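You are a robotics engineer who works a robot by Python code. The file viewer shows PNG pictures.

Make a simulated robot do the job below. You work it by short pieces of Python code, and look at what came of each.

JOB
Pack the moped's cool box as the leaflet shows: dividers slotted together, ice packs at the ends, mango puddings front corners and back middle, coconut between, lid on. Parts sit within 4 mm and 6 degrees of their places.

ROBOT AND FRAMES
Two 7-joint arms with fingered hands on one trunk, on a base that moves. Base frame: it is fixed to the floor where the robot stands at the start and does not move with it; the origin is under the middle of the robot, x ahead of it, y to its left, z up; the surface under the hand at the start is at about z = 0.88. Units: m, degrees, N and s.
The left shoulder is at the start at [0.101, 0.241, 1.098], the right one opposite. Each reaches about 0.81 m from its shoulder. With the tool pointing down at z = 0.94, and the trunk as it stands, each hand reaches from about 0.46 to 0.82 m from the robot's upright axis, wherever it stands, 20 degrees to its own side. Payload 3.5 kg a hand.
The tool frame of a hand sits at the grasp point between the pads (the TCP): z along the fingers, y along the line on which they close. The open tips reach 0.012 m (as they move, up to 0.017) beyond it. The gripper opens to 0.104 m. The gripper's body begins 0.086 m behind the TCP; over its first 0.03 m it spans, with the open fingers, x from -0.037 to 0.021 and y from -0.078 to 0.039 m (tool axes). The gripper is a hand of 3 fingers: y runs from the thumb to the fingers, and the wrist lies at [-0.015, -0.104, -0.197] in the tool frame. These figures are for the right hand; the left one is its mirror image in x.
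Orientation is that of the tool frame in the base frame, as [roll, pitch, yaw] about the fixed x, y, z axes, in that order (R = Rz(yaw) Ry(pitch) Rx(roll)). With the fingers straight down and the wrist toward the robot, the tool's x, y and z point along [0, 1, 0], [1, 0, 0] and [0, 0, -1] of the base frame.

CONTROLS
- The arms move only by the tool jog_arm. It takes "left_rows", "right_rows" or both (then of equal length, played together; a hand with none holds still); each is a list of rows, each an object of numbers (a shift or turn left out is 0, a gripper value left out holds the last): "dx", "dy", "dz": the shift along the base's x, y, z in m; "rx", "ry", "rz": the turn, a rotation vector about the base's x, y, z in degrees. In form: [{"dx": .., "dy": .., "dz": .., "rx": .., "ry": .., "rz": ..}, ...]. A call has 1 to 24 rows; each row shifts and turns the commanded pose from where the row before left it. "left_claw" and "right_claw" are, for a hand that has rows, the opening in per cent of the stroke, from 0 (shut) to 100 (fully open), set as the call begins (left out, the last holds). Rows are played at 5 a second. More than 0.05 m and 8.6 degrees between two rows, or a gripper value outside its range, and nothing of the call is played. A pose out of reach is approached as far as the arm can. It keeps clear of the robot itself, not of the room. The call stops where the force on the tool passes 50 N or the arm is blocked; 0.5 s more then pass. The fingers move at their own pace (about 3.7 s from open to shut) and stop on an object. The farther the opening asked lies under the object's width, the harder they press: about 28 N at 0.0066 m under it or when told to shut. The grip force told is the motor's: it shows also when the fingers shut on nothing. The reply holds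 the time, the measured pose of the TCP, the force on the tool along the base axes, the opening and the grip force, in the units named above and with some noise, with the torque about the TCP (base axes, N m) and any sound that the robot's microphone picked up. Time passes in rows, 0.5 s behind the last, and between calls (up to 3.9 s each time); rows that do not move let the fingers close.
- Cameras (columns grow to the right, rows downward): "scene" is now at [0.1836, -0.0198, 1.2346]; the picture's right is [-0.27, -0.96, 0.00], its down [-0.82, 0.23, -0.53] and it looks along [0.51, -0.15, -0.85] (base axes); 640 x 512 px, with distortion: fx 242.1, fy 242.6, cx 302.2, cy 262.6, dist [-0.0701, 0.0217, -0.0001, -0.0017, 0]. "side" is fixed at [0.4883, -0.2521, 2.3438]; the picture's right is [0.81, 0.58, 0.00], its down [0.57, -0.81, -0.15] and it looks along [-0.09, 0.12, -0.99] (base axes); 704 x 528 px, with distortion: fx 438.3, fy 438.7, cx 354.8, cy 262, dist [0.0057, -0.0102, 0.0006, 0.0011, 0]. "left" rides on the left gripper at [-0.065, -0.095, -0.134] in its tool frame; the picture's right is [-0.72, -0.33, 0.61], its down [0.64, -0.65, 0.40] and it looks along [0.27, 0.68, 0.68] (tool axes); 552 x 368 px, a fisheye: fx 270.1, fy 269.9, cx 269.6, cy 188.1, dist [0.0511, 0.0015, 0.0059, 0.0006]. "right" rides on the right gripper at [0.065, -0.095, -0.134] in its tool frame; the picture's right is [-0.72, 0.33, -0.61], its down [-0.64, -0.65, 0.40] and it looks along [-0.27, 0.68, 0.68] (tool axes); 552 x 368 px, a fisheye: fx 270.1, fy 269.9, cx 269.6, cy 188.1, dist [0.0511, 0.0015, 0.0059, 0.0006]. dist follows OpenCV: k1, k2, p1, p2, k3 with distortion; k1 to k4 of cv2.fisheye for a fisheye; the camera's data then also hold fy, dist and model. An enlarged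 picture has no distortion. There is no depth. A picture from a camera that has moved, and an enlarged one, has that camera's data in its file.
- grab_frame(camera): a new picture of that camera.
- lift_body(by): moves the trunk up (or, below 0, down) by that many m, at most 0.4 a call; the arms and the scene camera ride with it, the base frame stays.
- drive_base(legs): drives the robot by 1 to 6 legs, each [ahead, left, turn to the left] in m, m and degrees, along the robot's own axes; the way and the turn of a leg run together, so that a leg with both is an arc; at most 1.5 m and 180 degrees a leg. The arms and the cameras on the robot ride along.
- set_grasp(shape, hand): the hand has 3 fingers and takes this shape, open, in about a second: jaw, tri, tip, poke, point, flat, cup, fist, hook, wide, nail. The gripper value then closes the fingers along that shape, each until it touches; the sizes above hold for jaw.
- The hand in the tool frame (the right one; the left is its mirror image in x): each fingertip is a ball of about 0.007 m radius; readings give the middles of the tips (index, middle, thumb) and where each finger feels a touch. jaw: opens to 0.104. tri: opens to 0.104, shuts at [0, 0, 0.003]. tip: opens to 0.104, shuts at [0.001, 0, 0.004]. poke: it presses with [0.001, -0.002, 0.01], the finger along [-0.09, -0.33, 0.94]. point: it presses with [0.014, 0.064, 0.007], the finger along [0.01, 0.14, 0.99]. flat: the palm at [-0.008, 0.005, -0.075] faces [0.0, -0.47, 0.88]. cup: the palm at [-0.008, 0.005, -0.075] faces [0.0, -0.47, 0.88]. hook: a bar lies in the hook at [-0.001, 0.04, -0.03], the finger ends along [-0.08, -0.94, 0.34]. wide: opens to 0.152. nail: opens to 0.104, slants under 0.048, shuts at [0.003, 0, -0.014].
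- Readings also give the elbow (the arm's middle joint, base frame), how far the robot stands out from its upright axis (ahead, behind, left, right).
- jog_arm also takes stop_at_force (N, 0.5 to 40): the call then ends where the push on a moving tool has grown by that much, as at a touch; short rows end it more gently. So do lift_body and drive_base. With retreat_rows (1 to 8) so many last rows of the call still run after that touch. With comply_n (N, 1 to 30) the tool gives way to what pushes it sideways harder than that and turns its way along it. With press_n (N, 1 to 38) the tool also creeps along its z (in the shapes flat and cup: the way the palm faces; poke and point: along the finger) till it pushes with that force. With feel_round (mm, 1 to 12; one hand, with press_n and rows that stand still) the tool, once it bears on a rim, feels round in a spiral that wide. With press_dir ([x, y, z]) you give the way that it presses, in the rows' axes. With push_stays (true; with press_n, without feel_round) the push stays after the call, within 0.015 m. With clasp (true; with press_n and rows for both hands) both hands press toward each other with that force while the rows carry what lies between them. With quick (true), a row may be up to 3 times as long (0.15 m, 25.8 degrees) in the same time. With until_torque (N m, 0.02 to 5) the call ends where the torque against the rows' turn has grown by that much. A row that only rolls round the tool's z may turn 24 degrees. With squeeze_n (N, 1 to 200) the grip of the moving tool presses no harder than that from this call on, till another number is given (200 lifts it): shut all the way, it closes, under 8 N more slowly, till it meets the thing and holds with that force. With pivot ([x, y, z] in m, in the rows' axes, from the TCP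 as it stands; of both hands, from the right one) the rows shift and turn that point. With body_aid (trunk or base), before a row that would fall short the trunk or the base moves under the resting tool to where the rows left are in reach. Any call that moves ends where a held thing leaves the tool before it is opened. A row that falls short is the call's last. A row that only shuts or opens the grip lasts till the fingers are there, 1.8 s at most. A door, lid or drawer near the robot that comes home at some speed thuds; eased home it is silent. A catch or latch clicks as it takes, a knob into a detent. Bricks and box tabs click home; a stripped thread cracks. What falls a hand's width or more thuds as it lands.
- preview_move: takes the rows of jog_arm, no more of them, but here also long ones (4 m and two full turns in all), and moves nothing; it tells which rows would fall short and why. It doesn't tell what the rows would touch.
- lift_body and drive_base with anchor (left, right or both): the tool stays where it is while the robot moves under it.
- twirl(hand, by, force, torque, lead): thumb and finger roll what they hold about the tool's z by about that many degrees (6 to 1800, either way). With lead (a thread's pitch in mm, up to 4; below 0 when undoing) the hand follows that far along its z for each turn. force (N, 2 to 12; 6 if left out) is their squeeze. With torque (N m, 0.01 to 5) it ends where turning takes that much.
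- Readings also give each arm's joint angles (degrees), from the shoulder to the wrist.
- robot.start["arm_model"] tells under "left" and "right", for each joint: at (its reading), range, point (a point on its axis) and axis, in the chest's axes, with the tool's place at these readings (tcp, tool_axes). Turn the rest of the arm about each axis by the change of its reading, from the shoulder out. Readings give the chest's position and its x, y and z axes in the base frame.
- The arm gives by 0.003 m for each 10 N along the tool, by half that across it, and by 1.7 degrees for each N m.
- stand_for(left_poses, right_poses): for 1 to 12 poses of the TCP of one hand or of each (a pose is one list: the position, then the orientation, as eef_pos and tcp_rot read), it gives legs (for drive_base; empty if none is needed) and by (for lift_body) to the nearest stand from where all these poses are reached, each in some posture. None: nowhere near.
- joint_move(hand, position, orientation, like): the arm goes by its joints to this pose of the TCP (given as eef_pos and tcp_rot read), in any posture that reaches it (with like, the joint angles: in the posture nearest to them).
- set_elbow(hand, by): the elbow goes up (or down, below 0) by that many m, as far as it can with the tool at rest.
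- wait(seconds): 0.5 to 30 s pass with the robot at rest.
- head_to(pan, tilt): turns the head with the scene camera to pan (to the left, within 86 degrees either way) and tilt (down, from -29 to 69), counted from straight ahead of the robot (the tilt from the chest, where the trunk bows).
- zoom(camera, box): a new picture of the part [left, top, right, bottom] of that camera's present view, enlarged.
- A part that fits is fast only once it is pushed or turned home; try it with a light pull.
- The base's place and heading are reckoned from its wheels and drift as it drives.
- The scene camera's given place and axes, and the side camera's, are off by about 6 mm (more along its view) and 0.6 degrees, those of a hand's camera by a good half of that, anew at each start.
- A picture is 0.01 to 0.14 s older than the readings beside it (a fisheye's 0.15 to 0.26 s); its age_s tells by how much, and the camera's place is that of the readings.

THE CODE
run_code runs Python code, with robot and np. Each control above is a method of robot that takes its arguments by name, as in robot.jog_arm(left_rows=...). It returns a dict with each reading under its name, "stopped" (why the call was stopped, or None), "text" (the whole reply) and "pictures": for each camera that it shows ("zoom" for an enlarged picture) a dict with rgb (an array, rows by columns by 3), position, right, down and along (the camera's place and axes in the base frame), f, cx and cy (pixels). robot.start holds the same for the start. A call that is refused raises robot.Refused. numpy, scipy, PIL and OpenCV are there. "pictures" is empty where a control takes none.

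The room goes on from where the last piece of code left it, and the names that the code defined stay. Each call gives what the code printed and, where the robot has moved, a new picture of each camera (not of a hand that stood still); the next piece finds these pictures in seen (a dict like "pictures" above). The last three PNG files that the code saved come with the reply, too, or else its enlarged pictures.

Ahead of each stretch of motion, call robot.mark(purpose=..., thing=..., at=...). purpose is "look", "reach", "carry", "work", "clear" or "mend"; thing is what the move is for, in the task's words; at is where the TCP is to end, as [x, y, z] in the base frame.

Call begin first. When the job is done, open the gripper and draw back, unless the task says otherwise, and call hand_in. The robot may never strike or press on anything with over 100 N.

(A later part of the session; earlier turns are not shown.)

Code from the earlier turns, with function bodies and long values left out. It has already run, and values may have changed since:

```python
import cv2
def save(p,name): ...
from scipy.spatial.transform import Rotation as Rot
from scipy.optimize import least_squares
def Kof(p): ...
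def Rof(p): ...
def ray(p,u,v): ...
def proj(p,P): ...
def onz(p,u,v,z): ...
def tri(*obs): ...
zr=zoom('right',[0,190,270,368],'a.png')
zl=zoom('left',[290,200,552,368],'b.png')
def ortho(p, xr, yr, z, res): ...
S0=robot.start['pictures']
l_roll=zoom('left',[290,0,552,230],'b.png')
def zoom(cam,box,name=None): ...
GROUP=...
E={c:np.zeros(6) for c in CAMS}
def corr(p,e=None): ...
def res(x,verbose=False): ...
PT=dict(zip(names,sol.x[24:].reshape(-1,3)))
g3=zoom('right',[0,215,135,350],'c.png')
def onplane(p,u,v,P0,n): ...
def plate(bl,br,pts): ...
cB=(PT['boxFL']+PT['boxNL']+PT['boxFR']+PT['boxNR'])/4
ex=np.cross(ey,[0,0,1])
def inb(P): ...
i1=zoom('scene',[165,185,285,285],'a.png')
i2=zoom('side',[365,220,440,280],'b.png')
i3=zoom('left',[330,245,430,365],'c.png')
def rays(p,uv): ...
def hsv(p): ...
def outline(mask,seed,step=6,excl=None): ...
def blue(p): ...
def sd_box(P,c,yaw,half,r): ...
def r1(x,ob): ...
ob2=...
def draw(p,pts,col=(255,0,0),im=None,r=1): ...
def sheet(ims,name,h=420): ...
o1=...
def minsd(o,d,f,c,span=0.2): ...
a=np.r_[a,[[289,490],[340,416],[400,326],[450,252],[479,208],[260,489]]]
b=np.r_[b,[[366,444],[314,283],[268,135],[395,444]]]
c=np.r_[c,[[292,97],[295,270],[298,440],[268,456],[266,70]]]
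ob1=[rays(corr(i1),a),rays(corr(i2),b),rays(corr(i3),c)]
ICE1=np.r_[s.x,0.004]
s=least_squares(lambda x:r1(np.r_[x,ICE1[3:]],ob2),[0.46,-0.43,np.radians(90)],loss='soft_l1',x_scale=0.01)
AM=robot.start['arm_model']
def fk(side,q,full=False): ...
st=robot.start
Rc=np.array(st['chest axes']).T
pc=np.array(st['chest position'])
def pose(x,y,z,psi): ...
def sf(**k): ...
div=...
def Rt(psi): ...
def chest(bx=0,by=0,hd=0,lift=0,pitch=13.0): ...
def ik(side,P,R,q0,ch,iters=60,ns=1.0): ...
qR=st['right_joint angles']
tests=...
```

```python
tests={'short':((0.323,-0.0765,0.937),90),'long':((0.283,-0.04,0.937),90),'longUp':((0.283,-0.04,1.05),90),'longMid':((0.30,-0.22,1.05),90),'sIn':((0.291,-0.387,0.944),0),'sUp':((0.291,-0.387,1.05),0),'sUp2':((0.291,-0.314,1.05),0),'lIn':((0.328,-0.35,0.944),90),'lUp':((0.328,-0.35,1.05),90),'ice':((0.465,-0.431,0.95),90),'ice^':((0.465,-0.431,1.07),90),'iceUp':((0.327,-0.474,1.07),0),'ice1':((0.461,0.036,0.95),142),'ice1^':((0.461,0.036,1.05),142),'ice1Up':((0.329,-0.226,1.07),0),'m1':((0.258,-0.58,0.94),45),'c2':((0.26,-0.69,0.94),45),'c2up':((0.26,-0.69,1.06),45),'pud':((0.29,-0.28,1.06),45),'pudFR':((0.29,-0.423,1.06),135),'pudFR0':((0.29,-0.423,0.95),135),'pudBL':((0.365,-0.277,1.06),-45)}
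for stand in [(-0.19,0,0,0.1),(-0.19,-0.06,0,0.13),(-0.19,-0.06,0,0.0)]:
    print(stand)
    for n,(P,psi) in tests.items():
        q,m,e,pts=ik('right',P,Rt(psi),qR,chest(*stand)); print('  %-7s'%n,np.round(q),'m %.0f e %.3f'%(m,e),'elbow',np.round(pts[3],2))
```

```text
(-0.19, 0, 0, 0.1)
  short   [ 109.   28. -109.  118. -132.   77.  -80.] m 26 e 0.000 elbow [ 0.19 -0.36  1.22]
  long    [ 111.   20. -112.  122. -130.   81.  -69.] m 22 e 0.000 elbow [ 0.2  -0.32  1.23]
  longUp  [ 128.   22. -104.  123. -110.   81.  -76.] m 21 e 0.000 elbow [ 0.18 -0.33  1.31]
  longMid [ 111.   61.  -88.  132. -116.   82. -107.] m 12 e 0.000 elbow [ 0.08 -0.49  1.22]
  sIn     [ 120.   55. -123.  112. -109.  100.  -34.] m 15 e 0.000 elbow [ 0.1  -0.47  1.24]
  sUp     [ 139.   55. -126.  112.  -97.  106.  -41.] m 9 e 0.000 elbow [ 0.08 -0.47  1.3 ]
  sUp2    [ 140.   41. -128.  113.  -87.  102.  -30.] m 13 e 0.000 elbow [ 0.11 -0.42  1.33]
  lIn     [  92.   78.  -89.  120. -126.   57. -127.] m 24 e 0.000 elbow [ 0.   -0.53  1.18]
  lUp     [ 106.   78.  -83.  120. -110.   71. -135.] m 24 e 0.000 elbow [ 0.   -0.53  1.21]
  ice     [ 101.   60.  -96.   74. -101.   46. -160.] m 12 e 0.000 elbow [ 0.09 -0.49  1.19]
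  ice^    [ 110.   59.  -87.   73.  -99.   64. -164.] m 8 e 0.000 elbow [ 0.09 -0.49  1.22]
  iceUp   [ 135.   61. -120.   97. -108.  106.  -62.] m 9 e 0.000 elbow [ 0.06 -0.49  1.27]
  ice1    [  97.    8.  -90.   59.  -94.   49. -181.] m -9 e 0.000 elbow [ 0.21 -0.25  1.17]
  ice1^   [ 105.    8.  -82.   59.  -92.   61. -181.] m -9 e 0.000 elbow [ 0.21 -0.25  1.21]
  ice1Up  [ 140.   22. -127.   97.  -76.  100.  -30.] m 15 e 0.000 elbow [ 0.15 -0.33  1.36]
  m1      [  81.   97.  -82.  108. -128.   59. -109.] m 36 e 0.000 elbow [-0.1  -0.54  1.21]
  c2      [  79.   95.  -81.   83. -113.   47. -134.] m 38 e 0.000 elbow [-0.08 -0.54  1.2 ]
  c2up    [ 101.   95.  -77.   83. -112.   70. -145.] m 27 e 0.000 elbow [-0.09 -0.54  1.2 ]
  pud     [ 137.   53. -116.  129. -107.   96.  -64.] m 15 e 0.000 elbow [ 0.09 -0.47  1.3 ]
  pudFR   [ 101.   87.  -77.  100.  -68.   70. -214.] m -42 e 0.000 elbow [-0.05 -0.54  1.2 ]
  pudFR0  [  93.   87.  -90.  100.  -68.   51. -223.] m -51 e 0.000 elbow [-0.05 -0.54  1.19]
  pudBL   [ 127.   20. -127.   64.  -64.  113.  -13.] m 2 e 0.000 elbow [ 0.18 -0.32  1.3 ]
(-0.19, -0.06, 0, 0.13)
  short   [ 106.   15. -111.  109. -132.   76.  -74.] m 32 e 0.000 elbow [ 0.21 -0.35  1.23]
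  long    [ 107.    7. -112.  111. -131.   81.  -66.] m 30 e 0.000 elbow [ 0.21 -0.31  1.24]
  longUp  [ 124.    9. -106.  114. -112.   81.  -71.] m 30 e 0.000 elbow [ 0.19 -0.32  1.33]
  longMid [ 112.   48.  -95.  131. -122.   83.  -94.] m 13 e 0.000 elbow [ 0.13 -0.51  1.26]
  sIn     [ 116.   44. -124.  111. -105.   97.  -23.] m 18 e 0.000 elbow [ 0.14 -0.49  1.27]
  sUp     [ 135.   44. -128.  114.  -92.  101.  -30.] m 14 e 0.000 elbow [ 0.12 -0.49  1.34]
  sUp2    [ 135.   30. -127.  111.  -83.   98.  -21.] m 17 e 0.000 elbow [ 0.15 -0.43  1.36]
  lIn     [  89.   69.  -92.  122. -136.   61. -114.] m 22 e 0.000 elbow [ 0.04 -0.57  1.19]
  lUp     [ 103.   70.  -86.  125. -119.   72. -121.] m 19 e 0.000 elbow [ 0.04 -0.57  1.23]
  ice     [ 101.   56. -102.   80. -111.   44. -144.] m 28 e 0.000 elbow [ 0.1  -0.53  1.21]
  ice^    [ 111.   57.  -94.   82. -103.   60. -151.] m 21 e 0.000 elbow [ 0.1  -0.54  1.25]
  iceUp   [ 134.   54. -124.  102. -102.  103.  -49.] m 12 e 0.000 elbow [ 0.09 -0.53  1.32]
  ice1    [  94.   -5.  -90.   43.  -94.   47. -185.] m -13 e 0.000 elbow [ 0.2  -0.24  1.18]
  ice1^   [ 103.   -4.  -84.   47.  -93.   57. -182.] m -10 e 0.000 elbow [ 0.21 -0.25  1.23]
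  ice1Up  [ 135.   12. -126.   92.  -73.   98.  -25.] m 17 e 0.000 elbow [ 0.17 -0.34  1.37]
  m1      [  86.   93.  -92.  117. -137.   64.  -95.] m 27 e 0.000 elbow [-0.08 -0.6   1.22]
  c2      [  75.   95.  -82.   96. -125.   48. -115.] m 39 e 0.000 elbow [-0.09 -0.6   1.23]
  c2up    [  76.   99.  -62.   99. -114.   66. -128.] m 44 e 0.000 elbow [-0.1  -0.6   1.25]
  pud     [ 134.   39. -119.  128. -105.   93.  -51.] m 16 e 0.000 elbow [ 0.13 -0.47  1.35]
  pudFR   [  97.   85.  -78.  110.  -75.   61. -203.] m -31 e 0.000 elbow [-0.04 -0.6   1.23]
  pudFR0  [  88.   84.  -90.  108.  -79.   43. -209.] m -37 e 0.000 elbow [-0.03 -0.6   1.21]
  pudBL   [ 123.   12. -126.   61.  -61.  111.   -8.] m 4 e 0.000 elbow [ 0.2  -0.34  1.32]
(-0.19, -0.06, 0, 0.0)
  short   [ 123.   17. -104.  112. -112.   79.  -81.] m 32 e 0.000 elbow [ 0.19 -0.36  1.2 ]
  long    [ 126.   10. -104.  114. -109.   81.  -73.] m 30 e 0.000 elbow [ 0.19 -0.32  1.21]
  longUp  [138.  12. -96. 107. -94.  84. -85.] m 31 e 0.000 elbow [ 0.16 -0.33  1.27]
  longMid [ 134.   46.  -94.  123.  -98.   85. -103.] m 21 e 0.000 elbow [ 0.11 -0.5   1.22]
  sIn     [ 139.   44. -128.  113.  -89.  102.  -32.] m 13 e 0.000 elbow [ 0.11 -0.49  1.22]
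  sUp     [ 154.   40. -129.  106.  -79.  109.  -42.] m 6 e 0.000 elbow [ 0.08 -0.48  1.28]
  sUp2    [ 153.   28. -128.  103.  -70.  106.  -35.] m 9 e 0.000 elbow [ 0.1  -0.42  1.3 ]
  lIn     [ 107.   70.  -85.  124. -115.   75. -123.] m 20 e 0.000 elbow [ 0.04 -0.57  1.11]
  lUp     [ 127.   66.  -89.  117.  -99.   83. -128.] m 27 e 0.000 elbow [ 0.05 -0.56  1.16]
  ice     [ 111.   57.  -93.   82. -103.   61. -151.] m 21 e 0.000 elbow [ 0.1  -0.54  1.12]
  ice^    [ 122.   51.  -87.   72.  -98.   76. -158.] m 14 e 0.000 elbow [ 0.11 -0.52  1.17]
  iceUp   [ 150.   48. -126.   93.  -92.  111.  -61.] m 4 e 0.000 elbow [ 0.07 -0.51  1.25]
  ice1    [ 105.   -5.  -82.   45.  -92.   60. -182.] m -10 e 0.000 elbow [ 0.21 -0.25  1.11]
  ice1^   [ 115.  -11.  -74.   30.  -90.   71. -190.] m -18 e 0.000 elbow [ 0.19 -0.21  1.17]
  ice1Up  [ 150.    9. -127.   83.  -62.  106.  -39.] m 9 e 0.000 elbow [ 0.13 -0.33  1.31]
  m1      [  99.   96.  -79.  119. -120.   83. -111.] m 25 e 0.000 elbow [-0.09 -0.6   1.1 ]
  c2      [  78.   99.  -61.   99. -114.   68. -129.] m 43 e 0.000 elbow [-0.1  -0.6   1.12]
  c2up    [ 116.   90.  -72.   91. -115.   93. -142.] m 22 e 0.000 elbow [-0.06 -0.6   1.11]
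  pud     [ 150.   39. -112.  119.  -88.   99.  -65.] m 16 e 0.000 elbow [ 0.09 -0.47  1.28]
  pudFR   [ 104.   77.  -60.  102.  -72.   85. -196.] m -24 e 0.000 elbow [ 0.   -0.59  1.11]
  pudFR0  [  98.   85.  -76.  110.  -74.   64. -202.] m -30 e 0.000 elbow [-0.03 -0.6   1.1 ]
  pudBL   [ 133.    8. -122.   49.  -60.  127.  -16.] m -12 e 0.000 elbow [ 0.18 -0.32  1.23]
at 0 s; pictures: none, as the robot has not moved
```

```python
tests.pop('pudFR');tests.pop('pudFR0');tests.pop('pudBL'); tests['longMid']=((0.35,-0.22,1.05),90)
for stand in [(-0.15,0,0,0.13),(-0.15,0.03,0,0.13),(-0.16,0.0,8,0.13),(-0.18,0.0,10,0.13),(-0.14,0.0,0,0.13)]:
    print(stand,{n:round(ik('right',P,Rt(psi),qR,chest(*stand))[1]) for n,(P,psi) in tests.items()})
import inspect
print([m for m in dir(robot) if not m.startswith('_')])
r=robot.preview_move(left_rows=[dict(dx=0.08,dy=0.25,dz=-0.05)]); print(r['text'])
```

```text
(-0.15, 0, 0, 0.13) {'short': 19, 'long': 17, 'longUp': 13, 'longMid': 14, 'sIn': 15, 'sUp': 7, 'sUp2': 13, 'lIn': 17, 'lUp': 15, 'ice': 20, 'ice^': 14, 'iceUp': 6, 'ice1': 5, 'ice1^': 3, 'ice1Up': 17, 'm1': 30, 'c2': 46, 'c2up': 30, 'pud': 5}
(-0.15, 0.03, 0, 0.13) {'short': 16, 'long': 13, 'longUp': 9, 'longMid': 14, 'sIn': 15, 'sUp': 5, 'sUp2': 11, 'lIn': 21, 'lUp': 18, 'ice': 11, 'ice^': 7, 'iceUp': 7, 'ice1': 3, 'ice1^': 2, 'ice1Up': 16, 'm1': 34, 'c2': 34, 'c2up': 22, 'pud': 5}
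(-0.16, 0.0, 8, 0.13) {'short': 13, 'long': 10, 'longUp': 7, 'longMid': 8, 'sIn': 10, 'sUp': -4, 'sUp2': 4, 'lIn': 15, 'lUp': 12, 'ice': 19, 'ice^': 12, 'iceUp': 0, 'ice1': 12, 'ice1^': 9, 'ice1Up': 13, 'm1': 30, 'c2': 37, 'c2up': 26, 'pud': 0}
(-0.18, 0.0, 10, 0.13) {'short': 15, 'long': 12, 'longUp': 8, 'longMid': 11, 'sIn': 11, 'sUp': -4, 'sUp2': 3, 'lIn': 18, 'lUp': 15, 'ice': 16, 'ice^': 10, 'iceUp': 0, 'ice1': 7, 'ice1^': 5, 'ice1Up': 12, 'm1': 33, 'c2': 38, 'c2up': 25, 'pud': 3}
(-0.14, 0.0, 0, 0.13) {'short': 17, 'long': 15, 'longUp': 11, 'longMid': 11, 'sIn': 14, 'sUp': 6, 'sUp2': 13, 'lIn': 15, 'lUp': 13, 'ice': 21, 'ice^': 15, 'iceUp': 5, 'ice1': 9, 'ice1^': 6, 'ice1Up': 17, 'm1': 29, 'c2': 45, 'c2up': 30, 'pud': 3}
['Refused', 'start']
every row is in reach
left fingertips at the last pose, as now bent (base frame): [[0.618, 0.255, 1.137], [0.619, 0.272, 1.136], [0.501, 0.261, 1.138]]
at 0 s; pictures: scene, side
```

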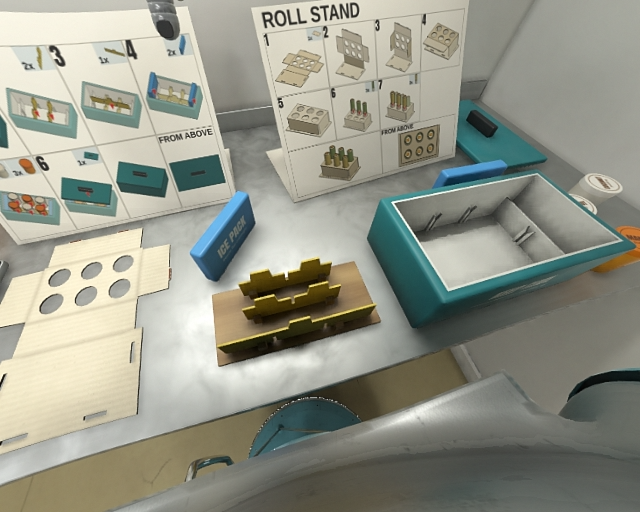

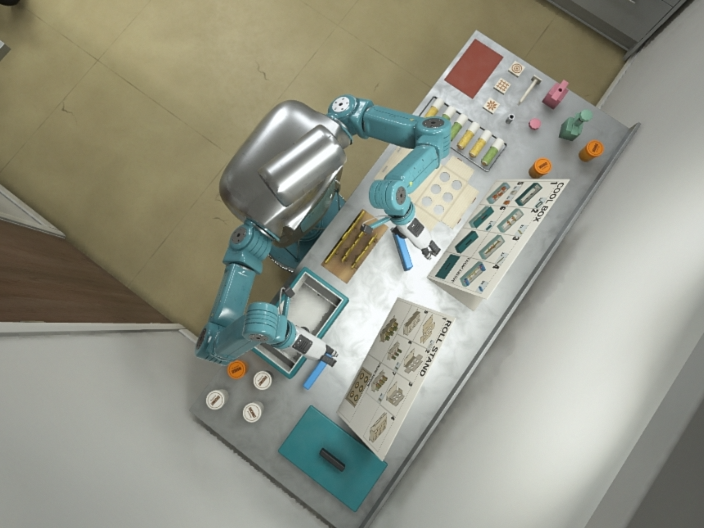

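```python
from scipy.ndimage import map_coordinates,gaussian_filter1d
def Rz(a): c,s=np.cos(a),np.sin(a); return np.array([[c,-s,0],[s,c,0],[0,0,1.]])
BOX=dict(x=cB[0],y=cB[1],z=cB[2],yaw=np.arctan2(ex[1],ex[0]),hx=0.0743,hy=0.1392)
def boxpt(x,y,z,B=None):
    B=B or BOX; return Rz(B['yaw'])@np.array([x,y,0])+[B['x'],B['y'],B['z']+z]
def rimsegs(B=None):
    B=B or BOX; c=[boxpt(sx*B['hx'],sy*B['hy'],0,B) for sx,sy in [(1,1),(-1,1),(-1,-1),(1,-1)]]
    return [(c[i],c[(i+1)%4]) for i in range(4)]
def rim_edges(p,q=None,B=None,win=0.008,n=30):
    q=q or corr(p); im=p['rgb'].astype(float); H,W=im.shape[:2]; out=[]; ctr=boxpt(0,0,0,B)
    for k,(A,Bb) in enumerate(rimsegs(B)):
        inw=ctr-(A+Bb)/2; inw/=np.linalg.norm(inw); pts=[]
        for t in np.linspace(0.04,0.96,n):
            P=A+(Bb-A)*t
            if (P-q['position'])@q['along']<0.02: continue
            a,b,c=proj(q,[P,P+(Bb-A)*0.01,P+inw*0.001]); d=(b-a)/np.linalg.norm(b-a); nn=np.array([-d[1],d[0]]); mm=(c-a)@nn
            if mm<0: nn=-nn; mm=-mm
            w=max(win*1000*mm,6); s=np.arange(-w-4*mm,w+4*mm,0.25); uv=a+s[:,None]*nn
            if uv.min()<1 or uv[:,0].max()>W-2 or uv[:,1].max()>H-2: continue
            Rr,G=[map_coordinates(im[...,ch],[uv[:,1],uv[:,0]],order=1) for ch in (0,1)]
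            g=gaussian_filter1d(Rr,3,order=1)*4; o=max(int(1.4*mm*4),6); i=np.arange(len(s)); lo=np.clip(i-o-4,0,len(s)-1); hi=np.clip(i+o,0,len(s)-1)
            ok=(Rr[lo]<0.72*G[lo])&(Rr[hi]>0.85*G[hi])&(Rr[hi]>Rr[lo]+40)
            gg=np.where(ok,g,0); j=gg.argmax()
            if gg[j]<6 or j==0 or j==len(s)-1 or g[j]<g[j-1] or g[j]<g[j+1]: continue
            dj=0.5*(g[j-1]-g[j+1])/(g[j-1]-2*g[j]+g[j+1]-1e-9); pts.append(a+(s[j]+dj*0.25)*nn)
        if len(pts)>=4:
            pts=np.array(pts); l=cv2.fitLine(pts.astype(np.float32),cv2.DIST_L1,0,0.01,0.01).ravel(); dd=np.abs((pts-l[2:])@[-l[1],l[0]]); pts=pts[dd<0.9]
            if len(pts)>=4: out.append((k,pts))
    return out
def line_res(q,A,B,pts):
    n=np.cross(A-q['position'],B-q['position'])@Rof(q); n/=np.hypot(n[0],n[1])
    return (pts[:,0]-q['cx'])*n[0]+(pts[:,1]-q['cy'])*n[1]+q['f']*n[2]
def zoom_on(cam,P,name=None,pad=8,ref=None):
    ref=ref or robot.grab_frame(camera=cam)['pictures'][cam]; ref['cam']=cam
    uv=proj(corr(ref),P); H,W=ref['rgb'].shape[:2]
    return zoom(cam,[max(0,uv[:,0].min()-pad),max(0,uv[:,1].min()-pad),min(W,uv[:,0].max()+pad),min(H,uv[:,1].max()+pad)],name)
rimP=[s[0] for s in rimsegs()]
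d_box=zoom_on('side',rimP); s_box=zoom_on('scene',rimP)
RIM=[]
for p in (s_box,d_box,zr,g3,zl,l_roll):
    e=rim_edges(p); RIM.append((p,e)); sg=rimsegs()
    print(p['cam'],p['f'],[(k,len(pts),np.round(line_res(corr(p),*sg[k],pts)[[0,-1]],1)) for k,pts in e])
sheet([draw(p,np.concatenate([x for k,x in e]),r=2) for p,e in RIM[:3]],'a.png')
ftR=zoom('right',[190,140,350,350],'b.png'); ftL=zoom('left',[200,140,360,350],'c.png')
for p,sd_,nm in ((ftR,'right','b.png'),(ftL,'left','c.png')):
    R=Rot.from_euler('xyz',st[sd_+'_tcp_rot'],degrees=True).as_matrix(); T=np.array(st[sd_+'_fingertips'])@R.T+st[sd_+'_eef_pos']
    print(sd_,'cam in tool',R.T@(p['position']-st[sd_+'_eef_pos']),R.T@Rof(p))
    save(draw(p,proj(corr(p),T),r=3),nm)
```

```text
scene 578.7 [(0, 30, array([ 0.1, -0.1])), (1, 30, array([-0.2, -0.4])), (2, 30, array([0.7, 0.2])), (3, 30, array([1.1, 0.8]))]
side 1935.2 [(0, 30, array([-0. ,  0.1])), (1, 6, array([ 1.5, -2.1])), (2, 28, array([0.1, 0.1])), (3, 22, array([-0.6, -0.3]))]
right 326.6 [(0, 30, array([0.5, 0.9])), (1, 30, array([1.6, 0.8])), (2, 30, array([-0.9, -0.8])), (3, 26, array([0.1, 0.4]))]
right 508.1 [(0, 30, array([0.7, 1.1])), (1, 10, array([2.4, 1.9])), (3, 11, array([0.3, 0.5]))]
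left 262.8 [(0, 12, array([0.2, 0. ]))]
left 232.7 [(3, 8, array([1.1, 1. ]))]
right cam in tool [ 0.063  -0.0951 -0.1354] [[-0.7198 -0.6404 -0.268 ]
 [ 0.3268 -0.6532  0.6831]
 [-0.6124  0.4041  0.6794]]
left cam in tool [-0.0635 -0.0946 -0.1333] [[-0.7181  0.6418  0.2689]
 [-0.3255 -0.6514  0.6854]
 [ 0.615   0.4046  0.6767]]
at 0 s; pictures: a.png, b.png, c.png
```

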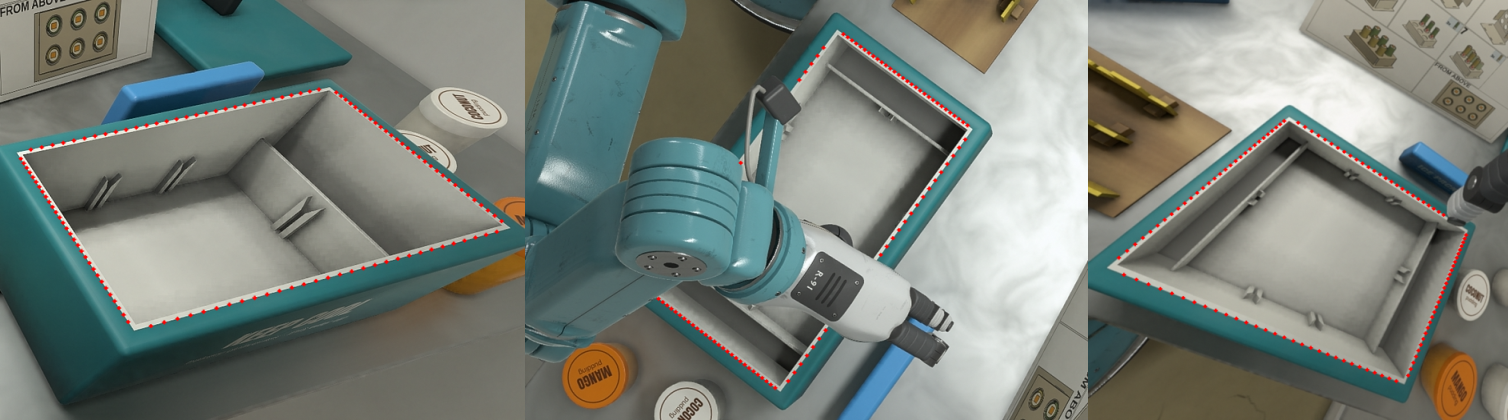

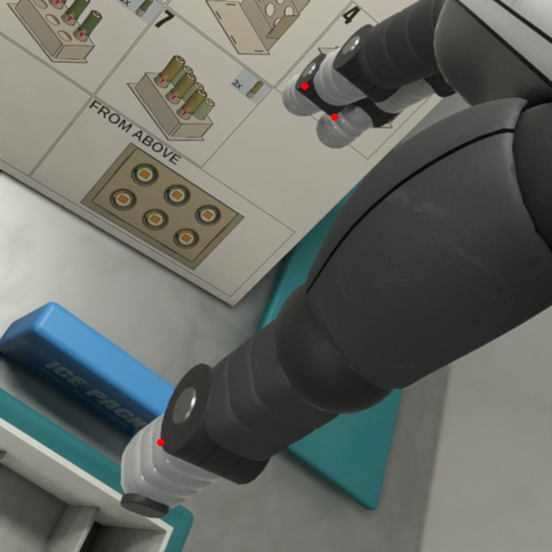

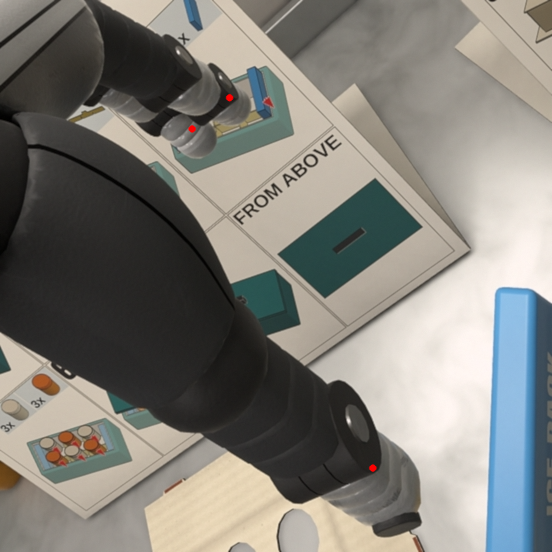

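```python
LOG=[]
def show(r,sides=('right',)):
    global last; last=r; LOG.append({k:v for k,v in r.items() if k!='pictures'})
    print('t',r.get('time_s'),'stopped:',r['stopped'])
    for s in sides:
        print(' ',s,r.get(s+'_eef_pos'),r.get(s+'_tcp_rot'),'F',r.get(s+'_force'),'T',r.get(s+'_wrist_torque'),'w',r.get(s+'_grip_width'),'gf',r.get(s+'_finger_force'))
        print('   q',r.get(s+'_joint angles'),'elbow',r.get(s+'_elbow'),'tips',r.get(s+'_fingertips'))
    for k,v in r.items():
        if k not in st and k!='pictures': print('  ',k,v)
    return r
robot.mark(purpose='reach',thing='short divider',at=[0.363,-0.077,0.935])
r=show(robot.drive_base(legs=[[-0.155,0,0]]),('left','right')); print(r['text'])
P1=r['pictures']
for k in P1: P1[k]['cam']=k
a_box=zoom_on('scene',rimP); a_tray=zoom_on('scene',[PT[n] for n in GROUP['tray']]); a_rbox=zoom_on('right',rimP)
r=show(robot.lift_body(by=0.12),('left','right')); print(r['text'])
```

```text
t 1.7 stopped: None
  left [0.3262, 0.0099, 1.19] [-179.9, 0.1, 90.0] F [0.0, -0.2, -0.5] T [0.05, -0.03, 0.01] w 0.1038 gf 0.1
   q [128.5, 9.3, -62.3, 89.4, 77.1, -115.2, 74.4] elbow [0.2128, 0.2604, 1.2393] tips [[-0.0065, 0.058, 0.0039], [0.0111, 0.0588, 0.0036], [0.0003, -0.0595, 0.0025]]
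  right [0.2718, -0.349, 1.2292] [179.8, 0.0, 89.9] F [-0.4, -0.7, 0.4] T [0.01, -0.03, 0.0] w 0.1038 gf 0.0
   q [138.4, 63.2, -63.0, 101.2, -85.5, 115.2, -141.1] elbow [0.0664, -0.4988, 1.2007] tips [[0.0051, 0.0584, 0.0022], [-0.0109, 0.0592, 0.0042], [-0.0011, -0.0589, 0.0022]]
time_s: 1.7
left_eef_pos: [0.3262, 0.0099, 1.19]
left_tcp_rot: [-179.9, 0.1, 90.0]
left_force: [0.0, -0.2, -0.5]
left_wrist_torque: [0.05, -0.03, 0.01]
left_grip_width: 0.1038
left_finger_force: 0.1
left_shape: jaw
left_fingertips: [[-0.0065, 0.058, 0.0039], [0.0111, 0.0588, 0.0036], [0.0003, -0.0595, 0.0025]]
left_joint angles: [128.5, 9.3, -62.3, 89.4, 77.1, -115.2, 74.4]
left_elbow: [0.2128, 0.2604, 1.2393]
right_eef_pos: [0.2718, -0.349, 1.2292]
right_tcp_rot: [179.8, 0.0, 89.9]
right_force: [-0.4, -0.7, 0.4]
right_wrist_torque: [0.01, -0.03, 0.0]
right_grip_width: 0.1038
right_finger_force: 0.0
right_shape: jaw
right_fingertips: [[0.0051, 0.0584, 0.0022], [-0.0109, 0.0592, 0.0042], [-0.0011, -0.0589, 0.0022]]
right_joint angles: [138.4, 63.2, -63.0, 101.2, -85.5, 115.2, -141.1]
right_elbow: [0.0664, -0.4988, 1.2007]
trunk travel left (down, up): [-0.197, 0.557]
robot x, y, heading: [-0.1502, 0.0025, -0.1]
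stands out: [0.556, 0.24, 0.332, 0.57]
chest position: [-0.0726, -0.0008, 1.1031]
chest axes: [[0.9745, -0.0012, -0.2245], [0.0012, 1.0, 0.0], [0.2245, -0.0003, 0.9745]]
head pan, tilt: [-16.0, 58.0]
t 3.7 stopped: None
  left [0.3282, 0.0095, 1.3102] [-179.7, -0.2, 89.9] F [1.0, -0.9, 0.6] T [0.03, 0.01, 0.02] w 0.1038 gf 0.1
   q [117.9, 6.3, -59.2, 81.3, 68.4, -115.0, 65.8] elbow [0.1817, 0.2466, 1.344] tips [[-0.0065, 0.058, 0.0039], [0.0111, 0.0588, 0.0036], [0.0003, -0.0595, 0.0025]]
  right [0.2721, -0.349, 1.3465] [-179.8, 0.0, 89.9] F [-0.1, -0.5, 0.9] T [0.0, 0.01, -0.01] w 0.1038 gf 0.0
   q [124.3, 58.2, -57.3, 95.2, -92.8, 115.2, -145.0] elbow [0.0574, -0.4831, 1.3174] tips [[0.0051, 0.0584, 0.0022], [-0.0109, 0.0592, 0.0042], [-0.0011, -0.0589, 0.0022]]
time_s: 3.7
left_eef_pos: [0.3282, 0.0095, 1.3102]
left_tcp_rot: [-179.7, -0.2, 89.9]
left_force: [1.0, -0.9, 0.6]
left_wrist_torque: [0.03, 0.01, 0.02]
left_grip_width: 0.1038
left_finger_force: 0.1
left_shape: jaw
left_fingertips: [[-0.0065, 0.058, 0.0039], [0.0111, 0.0588, 0.0036], [0.0003, -0.0595, 0.0025]]
left_joint angles: [117.9, 6.3, -59.2, 81.3, 68.4, -115.0, 65.8]
left_elbow: [0.1817, 0.2466, 1.344]
right_eef_pos: [0.2721, -0.349, 1.3465]
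right_tcp_rot: [-179.8, 0.0, 89.9]
right_force: [-0.1, -0.5, 0.9]
right_wrist_torque: [0.0, 0.01, -0.01]
right_grip_width: 0.1038
right_finger_force: 0.0
right_shape: jaw
right_fingertips: [[0.0051, 0.0584, 0.0022], [-0.0109, 0.0592, 0.0042], [-0.0011, -0.0589, 0.0022]]
right_joint angles: [124.3, 58.2, -57.3, 95.2, -92.8, 115.2, -145.0]
right_elbow: [0.0574, -0.4831, 1.3174]
trunk travel left (down, up): [-0.317, 0.437]
robot x, y, heading: [-0.1507, 0.0025, -0.1]
stands out: [0.557, 0.24, 0.32, 0.558]
chest position: [-0.1103, -0.0004, 1.222]
chest axes: [[0.9933, -0.0011, -0.1152], [0.0011, 1.0, 0.0002], [0.1152, -0.0003, 0.9933]]
head pan, tilt: [-16.0, 58.0]
at 4 s; pictures: scene, right, left, side, 058_zoom.png, 060_zoom.png, 062_zoom.png
```

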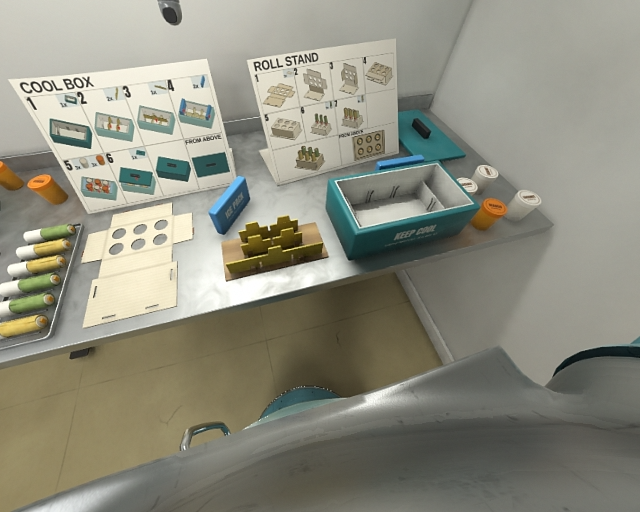

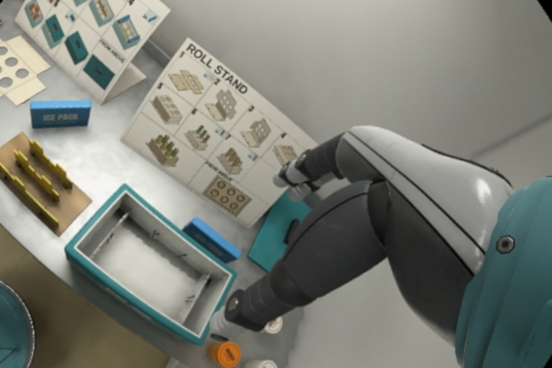

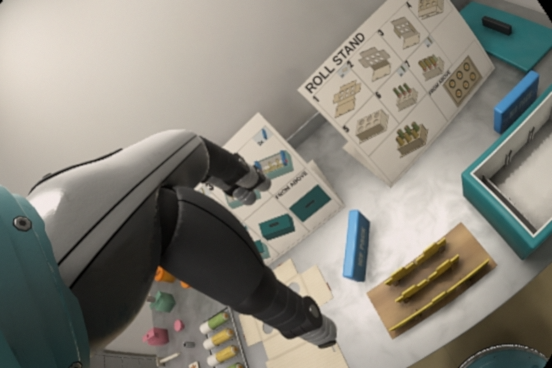

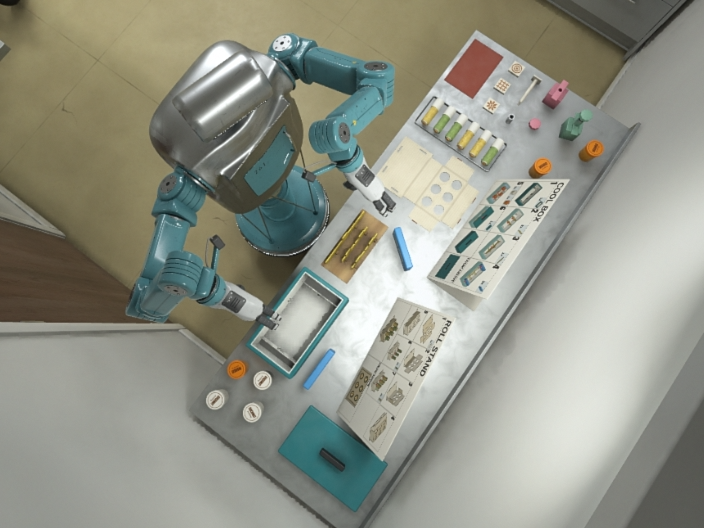

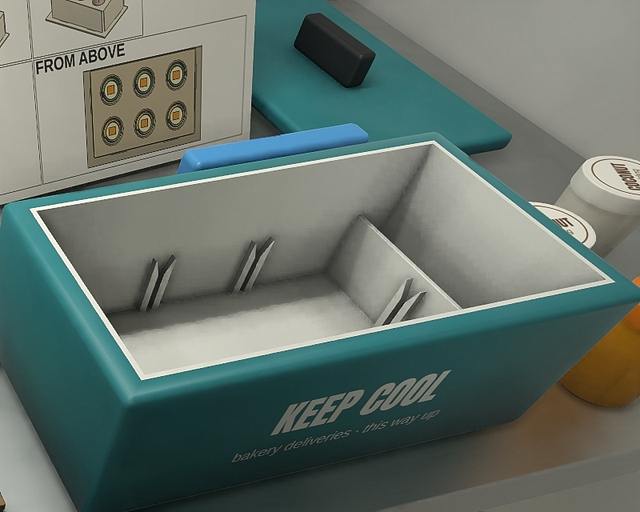

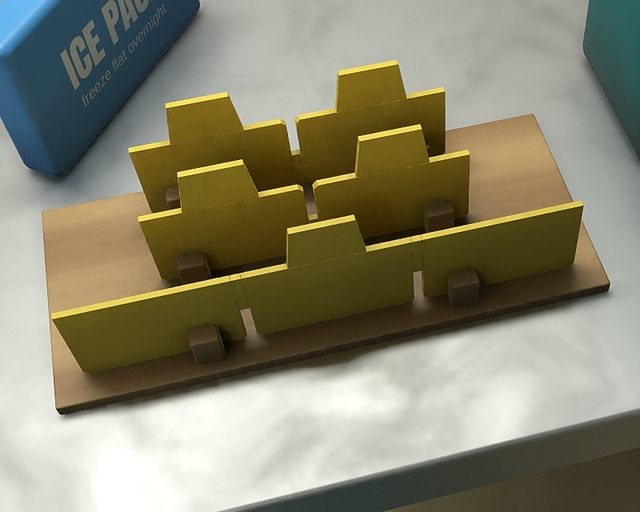

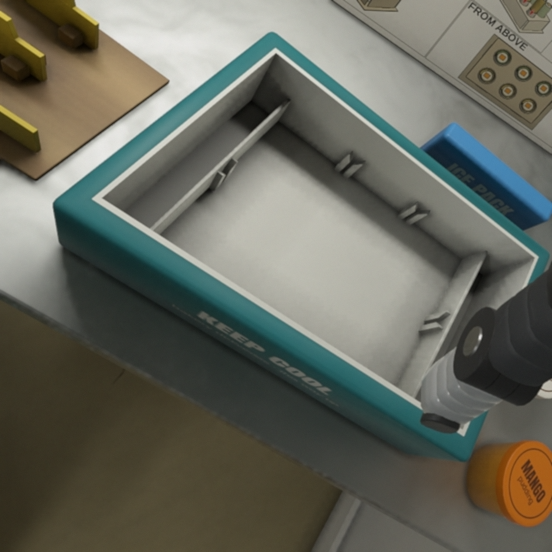

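```python
def RofE(e): return Rot.from_euler('xyz',e,degrees=True).as_matrix()
CT={}
for sd_ in ('right','left'):
    offs=[];Rs=[];cp=[];tp=[]
    for i in range(25):
        r=robot.grab_frame(camera=sd_); p=r['pictures'][sd_]
        if i==0: print([k for k in r.keys()])
        if sd_+'_eef_pos' not in r: r=robot.preview_move(right_rows=[dict(dx=0)])
        cp.append(p['position'])
        if sd_+'_eef_pos' in r:
            R=RofE(r[sd_+'_tcp_rot']); offs.append(R.T@(p['position']-r[sd_+'_eef_pos'])); Rs.append(R.T@Rof(p)); tp.append(r[sd_+'_eef_pos'])
        elif i>3: break
    print(sd_,np.mean(cp,0),np.std(cp,0))
    if offs: print(np.mean(offs,0),np.std(tp,0),np.mean(Rs,0))
trayP=[PT[n] for n in GROUP['tray']]
b_box=zoom_on('scene',rimP); b_tray=zoom_on('scene',trayP+[trayP[0]+[0,0,0.05]],'a.png'); b_rbox=zoom_on('right',rimP); b_ltray=zoom_on('left',trayP,'b.png'); b_lbox=zoom_on('left',rimP); b_dbox=zoom_on('side',rimP,'c.png')
```

```text
['stopped', 'text', 'taken', 'pictures']
right [ 0.1789 -0.2853  1.481 ] [0. 0. 0.]
['stopped', 'text', 'taken', 'pictures']
left [ 0.2344 -0.0558  1.4428] [0. 0. 0.]
at 4 s; pictures: scene, side, a.png, b.png, c.png
```

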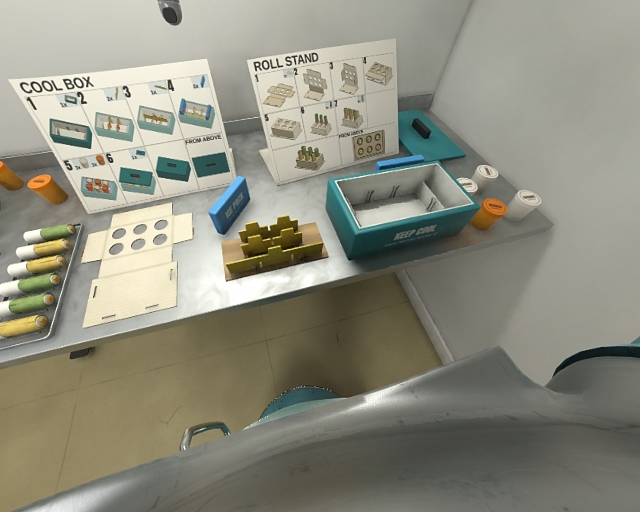

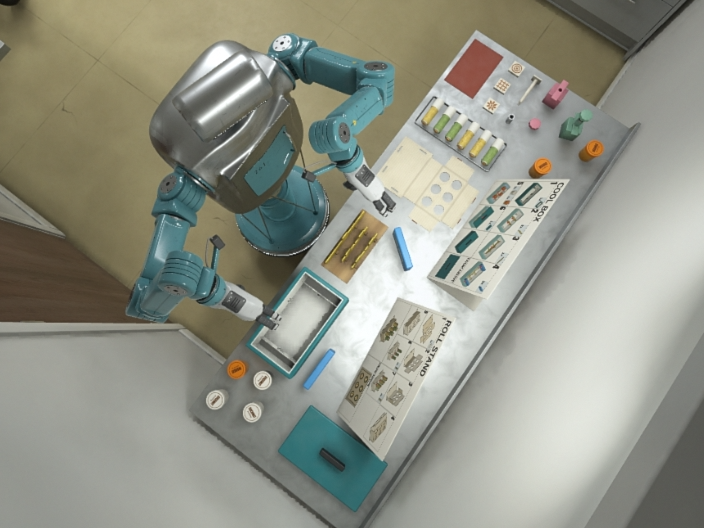

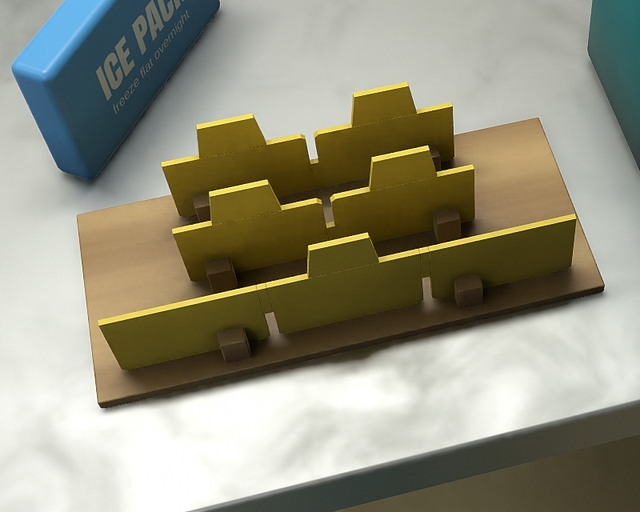

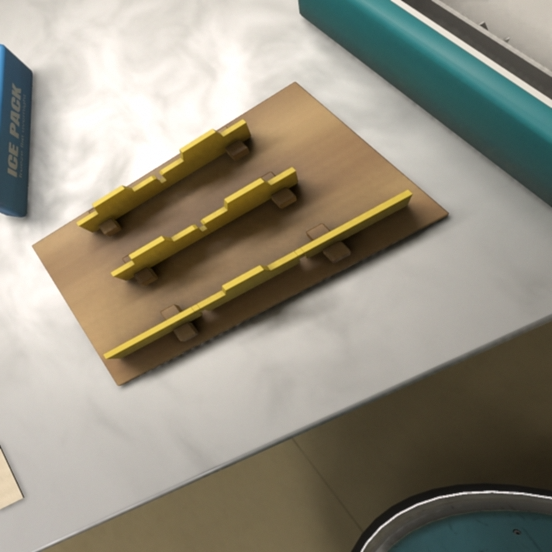

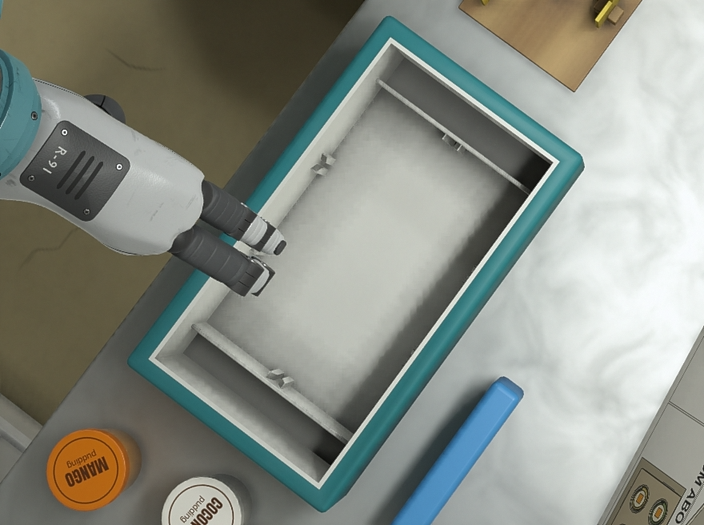

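```python
STAND=1; TS={0:np.zeros(3),1:np.zeros(3)}
for p in (a_box,a_tray,a_rbox,b_box,b_tray,b_rbox,b_ltray,b_lbox): p['stand']=1
def zoom(cam,box,name=None):
    z=robot.zoom(camera=cam,box=[int(b) for b in box])['pictures']['zoom']; z['cam']=cam; z['stand']=0 if cam=='side' else STAND
    if name: save(z,name)
    return z
def frame(cam):
    z=robot.grab_frame(camera=cam)['pictures'][cam]; z['cam']=cam; z['stand']=0 if cam=='side' else STAND; return z
def orth(R): U,_,Vt=np.linalg.svd(R); return U@Vt
def corr(p,e=None,ts=None):
    e=E[p['cam']] if e is None else e; ts=TS[p.get('stand',0)] if ts is None else ts
    R0=orth(Rof(p)); R=Rz(ts[2])@R0@Rot.from_rotvec(e[3:]).as_matrix()
    q=dict(p); q['position']=Rz(ts[2])@(np.array(p['position'])+R0@e[:3])+[ts[0],ts[1],0]; q['right'],q['down'],q['along']=R.T; return q
def zoom_on(cam,P,name=None,pad=8):
    ref=frame(cam); uv=proj(corr(ref),P); H,W=ref['rgb'].shape[:2]
    return zoom(cam,[max(0,uv[:,0].min()-pad),max(0,uv[:,1].min()-pad),min(W,uv[:,0].max()+pad),min(H,uv[:,1].max()+pad)],name)
HE={'right':[],'left':[]}
def note_he(r,pics):
    for s in HE:
        if s in pics and s+'_eef_pos' in r:
            R=RofE(r[s+'_tcp_rot']); HE[s].append((R.T@(pics[s]['position']-r[s+'_eef_pos']),R.T@Rof(pics[s])))
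note_he(st,S0); note_he(LOG[0],{'right':a_rbox}); note_he(LOG[1],{'right':b_rbox,'left':b_lbox})
def he(s):
    nom=np.array([0.065 if s=='right' else -0.065,-0.095,-0.134]); n=len(HE[s])
    return (np.sum([h[0] for h in HE[s]],0)+12*nom)/(n+12), orth(np.mean([h[1] for h in HE[s]],0))
def tool(s,p=None,world=True):
    p=p or frame(s); o,Rc=he(s); R=orth(Rof(p))@Rc.T; P=p['position']-R@o
    if world:
        ts=TS[p.get('stand',0)]; P=Rz(ts[2])@P+[ts[0],ts[1],0]; R=Rz(ts[2])@R
    return P,R
def eul(R): return np.round(Rot.from_matrix(R).as_euler('xyz',degrees=True),2)
from scipy.spatial.transform import Slerp
def path(P0,R0,wps,step=0.035,ang=7.5,n=None,blend=0.04,ease=True):
    # polyline through the waypoints, corners rounded, eased at both ends
    Ps=[np.array(P0,float)]+[np.array(w[0],float) for w in wps]; Rs=[R0]+[w[1] for w in wps]; dP=[Ps[0]];dR=[Rot.from_matrix(R0).as_quat()]
    for i in range(len(Ps)-1):
        a=np.degrees(Rot.from_matrix(Rs[i+1]@Rs[i].T).magnitude()); m=max(2,int(max(np.linalg.norm(Ps[i+1]-Ps[i]),a/ang*step)/0.0005))
        t=np.linspace(0,1,m+1)[1:]; dP+=list(Ps[i]+t[:,None]*(Ps[i+1]-Ps[i])); dR+=list(Slerp([0,1],Rot.from_matrix([Rs[i],Rs[i+1]]))(t).as_quat())
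    dP=np.array(dP);dR=np.array(dR)
    for i in range(1,len(dR)):
        if dR[i]@dR[i-1]<0: dR[i]*=-1
    if len(wps)>1 and blend:
        k=min(int(blend/0.0005/2),len(dP)//2-1); ker=np.ones(2*k+1)/(2*k+1)
        sm=lambda A:np.stack([np.convolve(np.pad(A[:,j],k,mode='reflect',reflect_type='odd'),ker,'valid') for j in range(A.shape[1])],1)
        dP=sm(dP);dR=sm(dR)
    L=(len(dP)-1)*0.0005
    if n is None: n=int(np.ceil(L/step))+(1 if ease and L>step*1.5 else 0)
    w=np.ones(n)
    if ease and n>=3: w[0]=w[-1]=0.5
    s=np.r_[0,np.cumsum(w)/w.sum()]*(len(dP)-1); ii=np.arange(len(dP))
    return np.stack([np.interp(s,ii,dP[:,j]) for j in range(3)],1),Rot.from_quat(np.stack([np.interp(s,ii,dR[:,j]) for j in range(4)],1))
def torows(P,R):
    B=Rz(TS[STAND][2]).T; rows=[]
    for i in range(len(P)-1):
        d=B@(P[i+1]-P[i]); w=B@np.degrees((R[i+1]*R[i].inv()).as_rotvec())
        rows.append(dict(zip(('dx','dy','dz','rx','ry','rz'),[round(float(v),6) for v in (*d,*w)])))
    return rows
def plan(s,wps,**k): return torows(*path(*tool(s),wps,**k))
YB=np.degrees(BOX['yaw'])
hov=[0.363,-0.0745,0.985]
rr=plan('right',[([0.363,-0.11,1.07],Rt(90+YB)),(hov,Rt(90+YB))],n=15,blend=0.08)
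ll=plan('left',[([0.33,0.30,1.24],Rt(90))],n=11)+[dict(dx=0)]*4
print(robot.preview_move(right_rows=rr,left_rows=ll)['text'])
robot.mark(purpose='reach',thing='short divider',at=hov)
r=show(robot.jog_arm(right_rows=rr,left_rows=ll,right_claw=20),('right','left')); note_he(r,r['pictures'])
P,R=tool('right'); print(P,eul(R))
```

```text
every row is in reach
left fingertips at the last pose, as now bent (base frame): [[0.386, 0.295, 1.239], [0.388, 0.312, 1.238], [0.269, 0.301, 1.239]]
right fingertips at the last pose, as now bent (base frame): [[0.42, -0.069, 0.984], [0.42, -0.086, 0.983], [0.302, -0.073, 0.984]]
t 7.7 stopped: None
  right [0.3634, -0.0726, 0.9876] [179.9, -0.1, 89.4] F [-1.5, 0.6, -0.8] T [-0.02, 0.0, -0.01] w 0.0213 gf 0.1
   q [91.8, 28.0, -91.3, 109.1, -132.1, 83.4, -95.4] elbow [0.1853, -0.3582, 1.1973] tips [[0.0066, 0.0179, 0.0037], [-0.011, 0.0179, 0.0042], [0.0008, -0.0182, 0.0021]]
  left [0.3264, 0.3012, 1.2402] [179.7, -0.1, 89.9] F [-0.5, 0.2, -0.4] T [0.02, 0.0, 0.02] w 0.1038 gf 0.1
   q [116.8, 61.4, -71.5, 107.8, 83.4, -95.8, 44.7] elbow [0.0626, 0.4904, 1.2873] tips [[-0.0065, 0.058, 0.0039], [0.0111, 0.0588, 0.0036], [0.0003, -0.0595, 0.0025]]
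   left joints allow a turn about the tool's z of [110.0, -120.0]
   right joints allow a turn about the tool's z of [140.0, -50.0]
[ 0.3626 -0.0756  0.987 ] [179.87  -0.03  89.45]
at 8 s; pictures: scene, right, left, side
```

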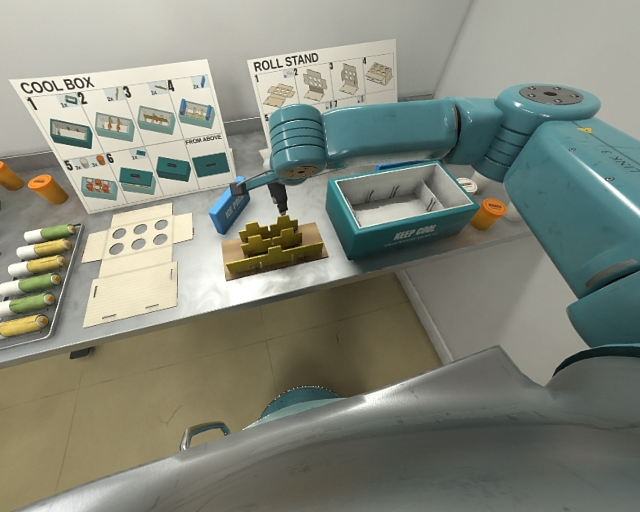

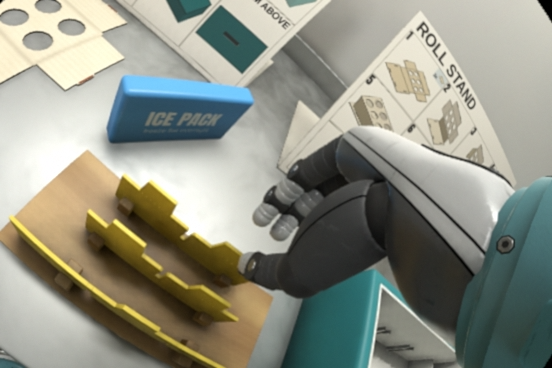

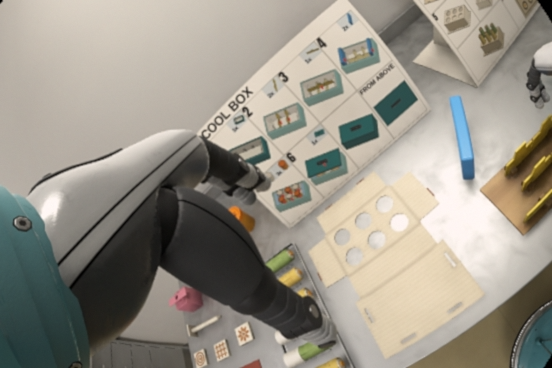

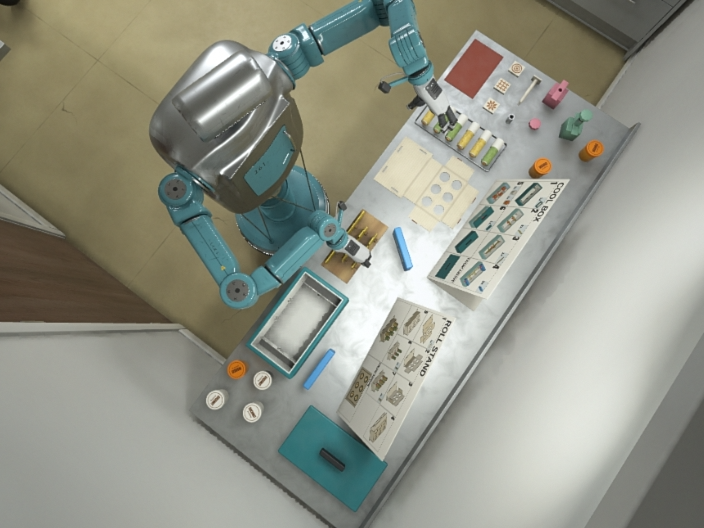

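```python
c_r=zoom('right',[70,140,320,350],'a.png')
c_l=zoom('left',[470,50,552,240],'b.png')
c_s=zoom('scene',[215,180,340,285],'c.png')
print(last['chest position'],last['chest axes'])
```

```text
[-0.1111, -0.0013, 1.223] [[0.9934, -0.0012, -0.1145], [0.0012, 1.0, 0.0], [0.1145, -0.0001, 0.9934]]
at 8 s; pictures: a.png, b.png, c.png
```

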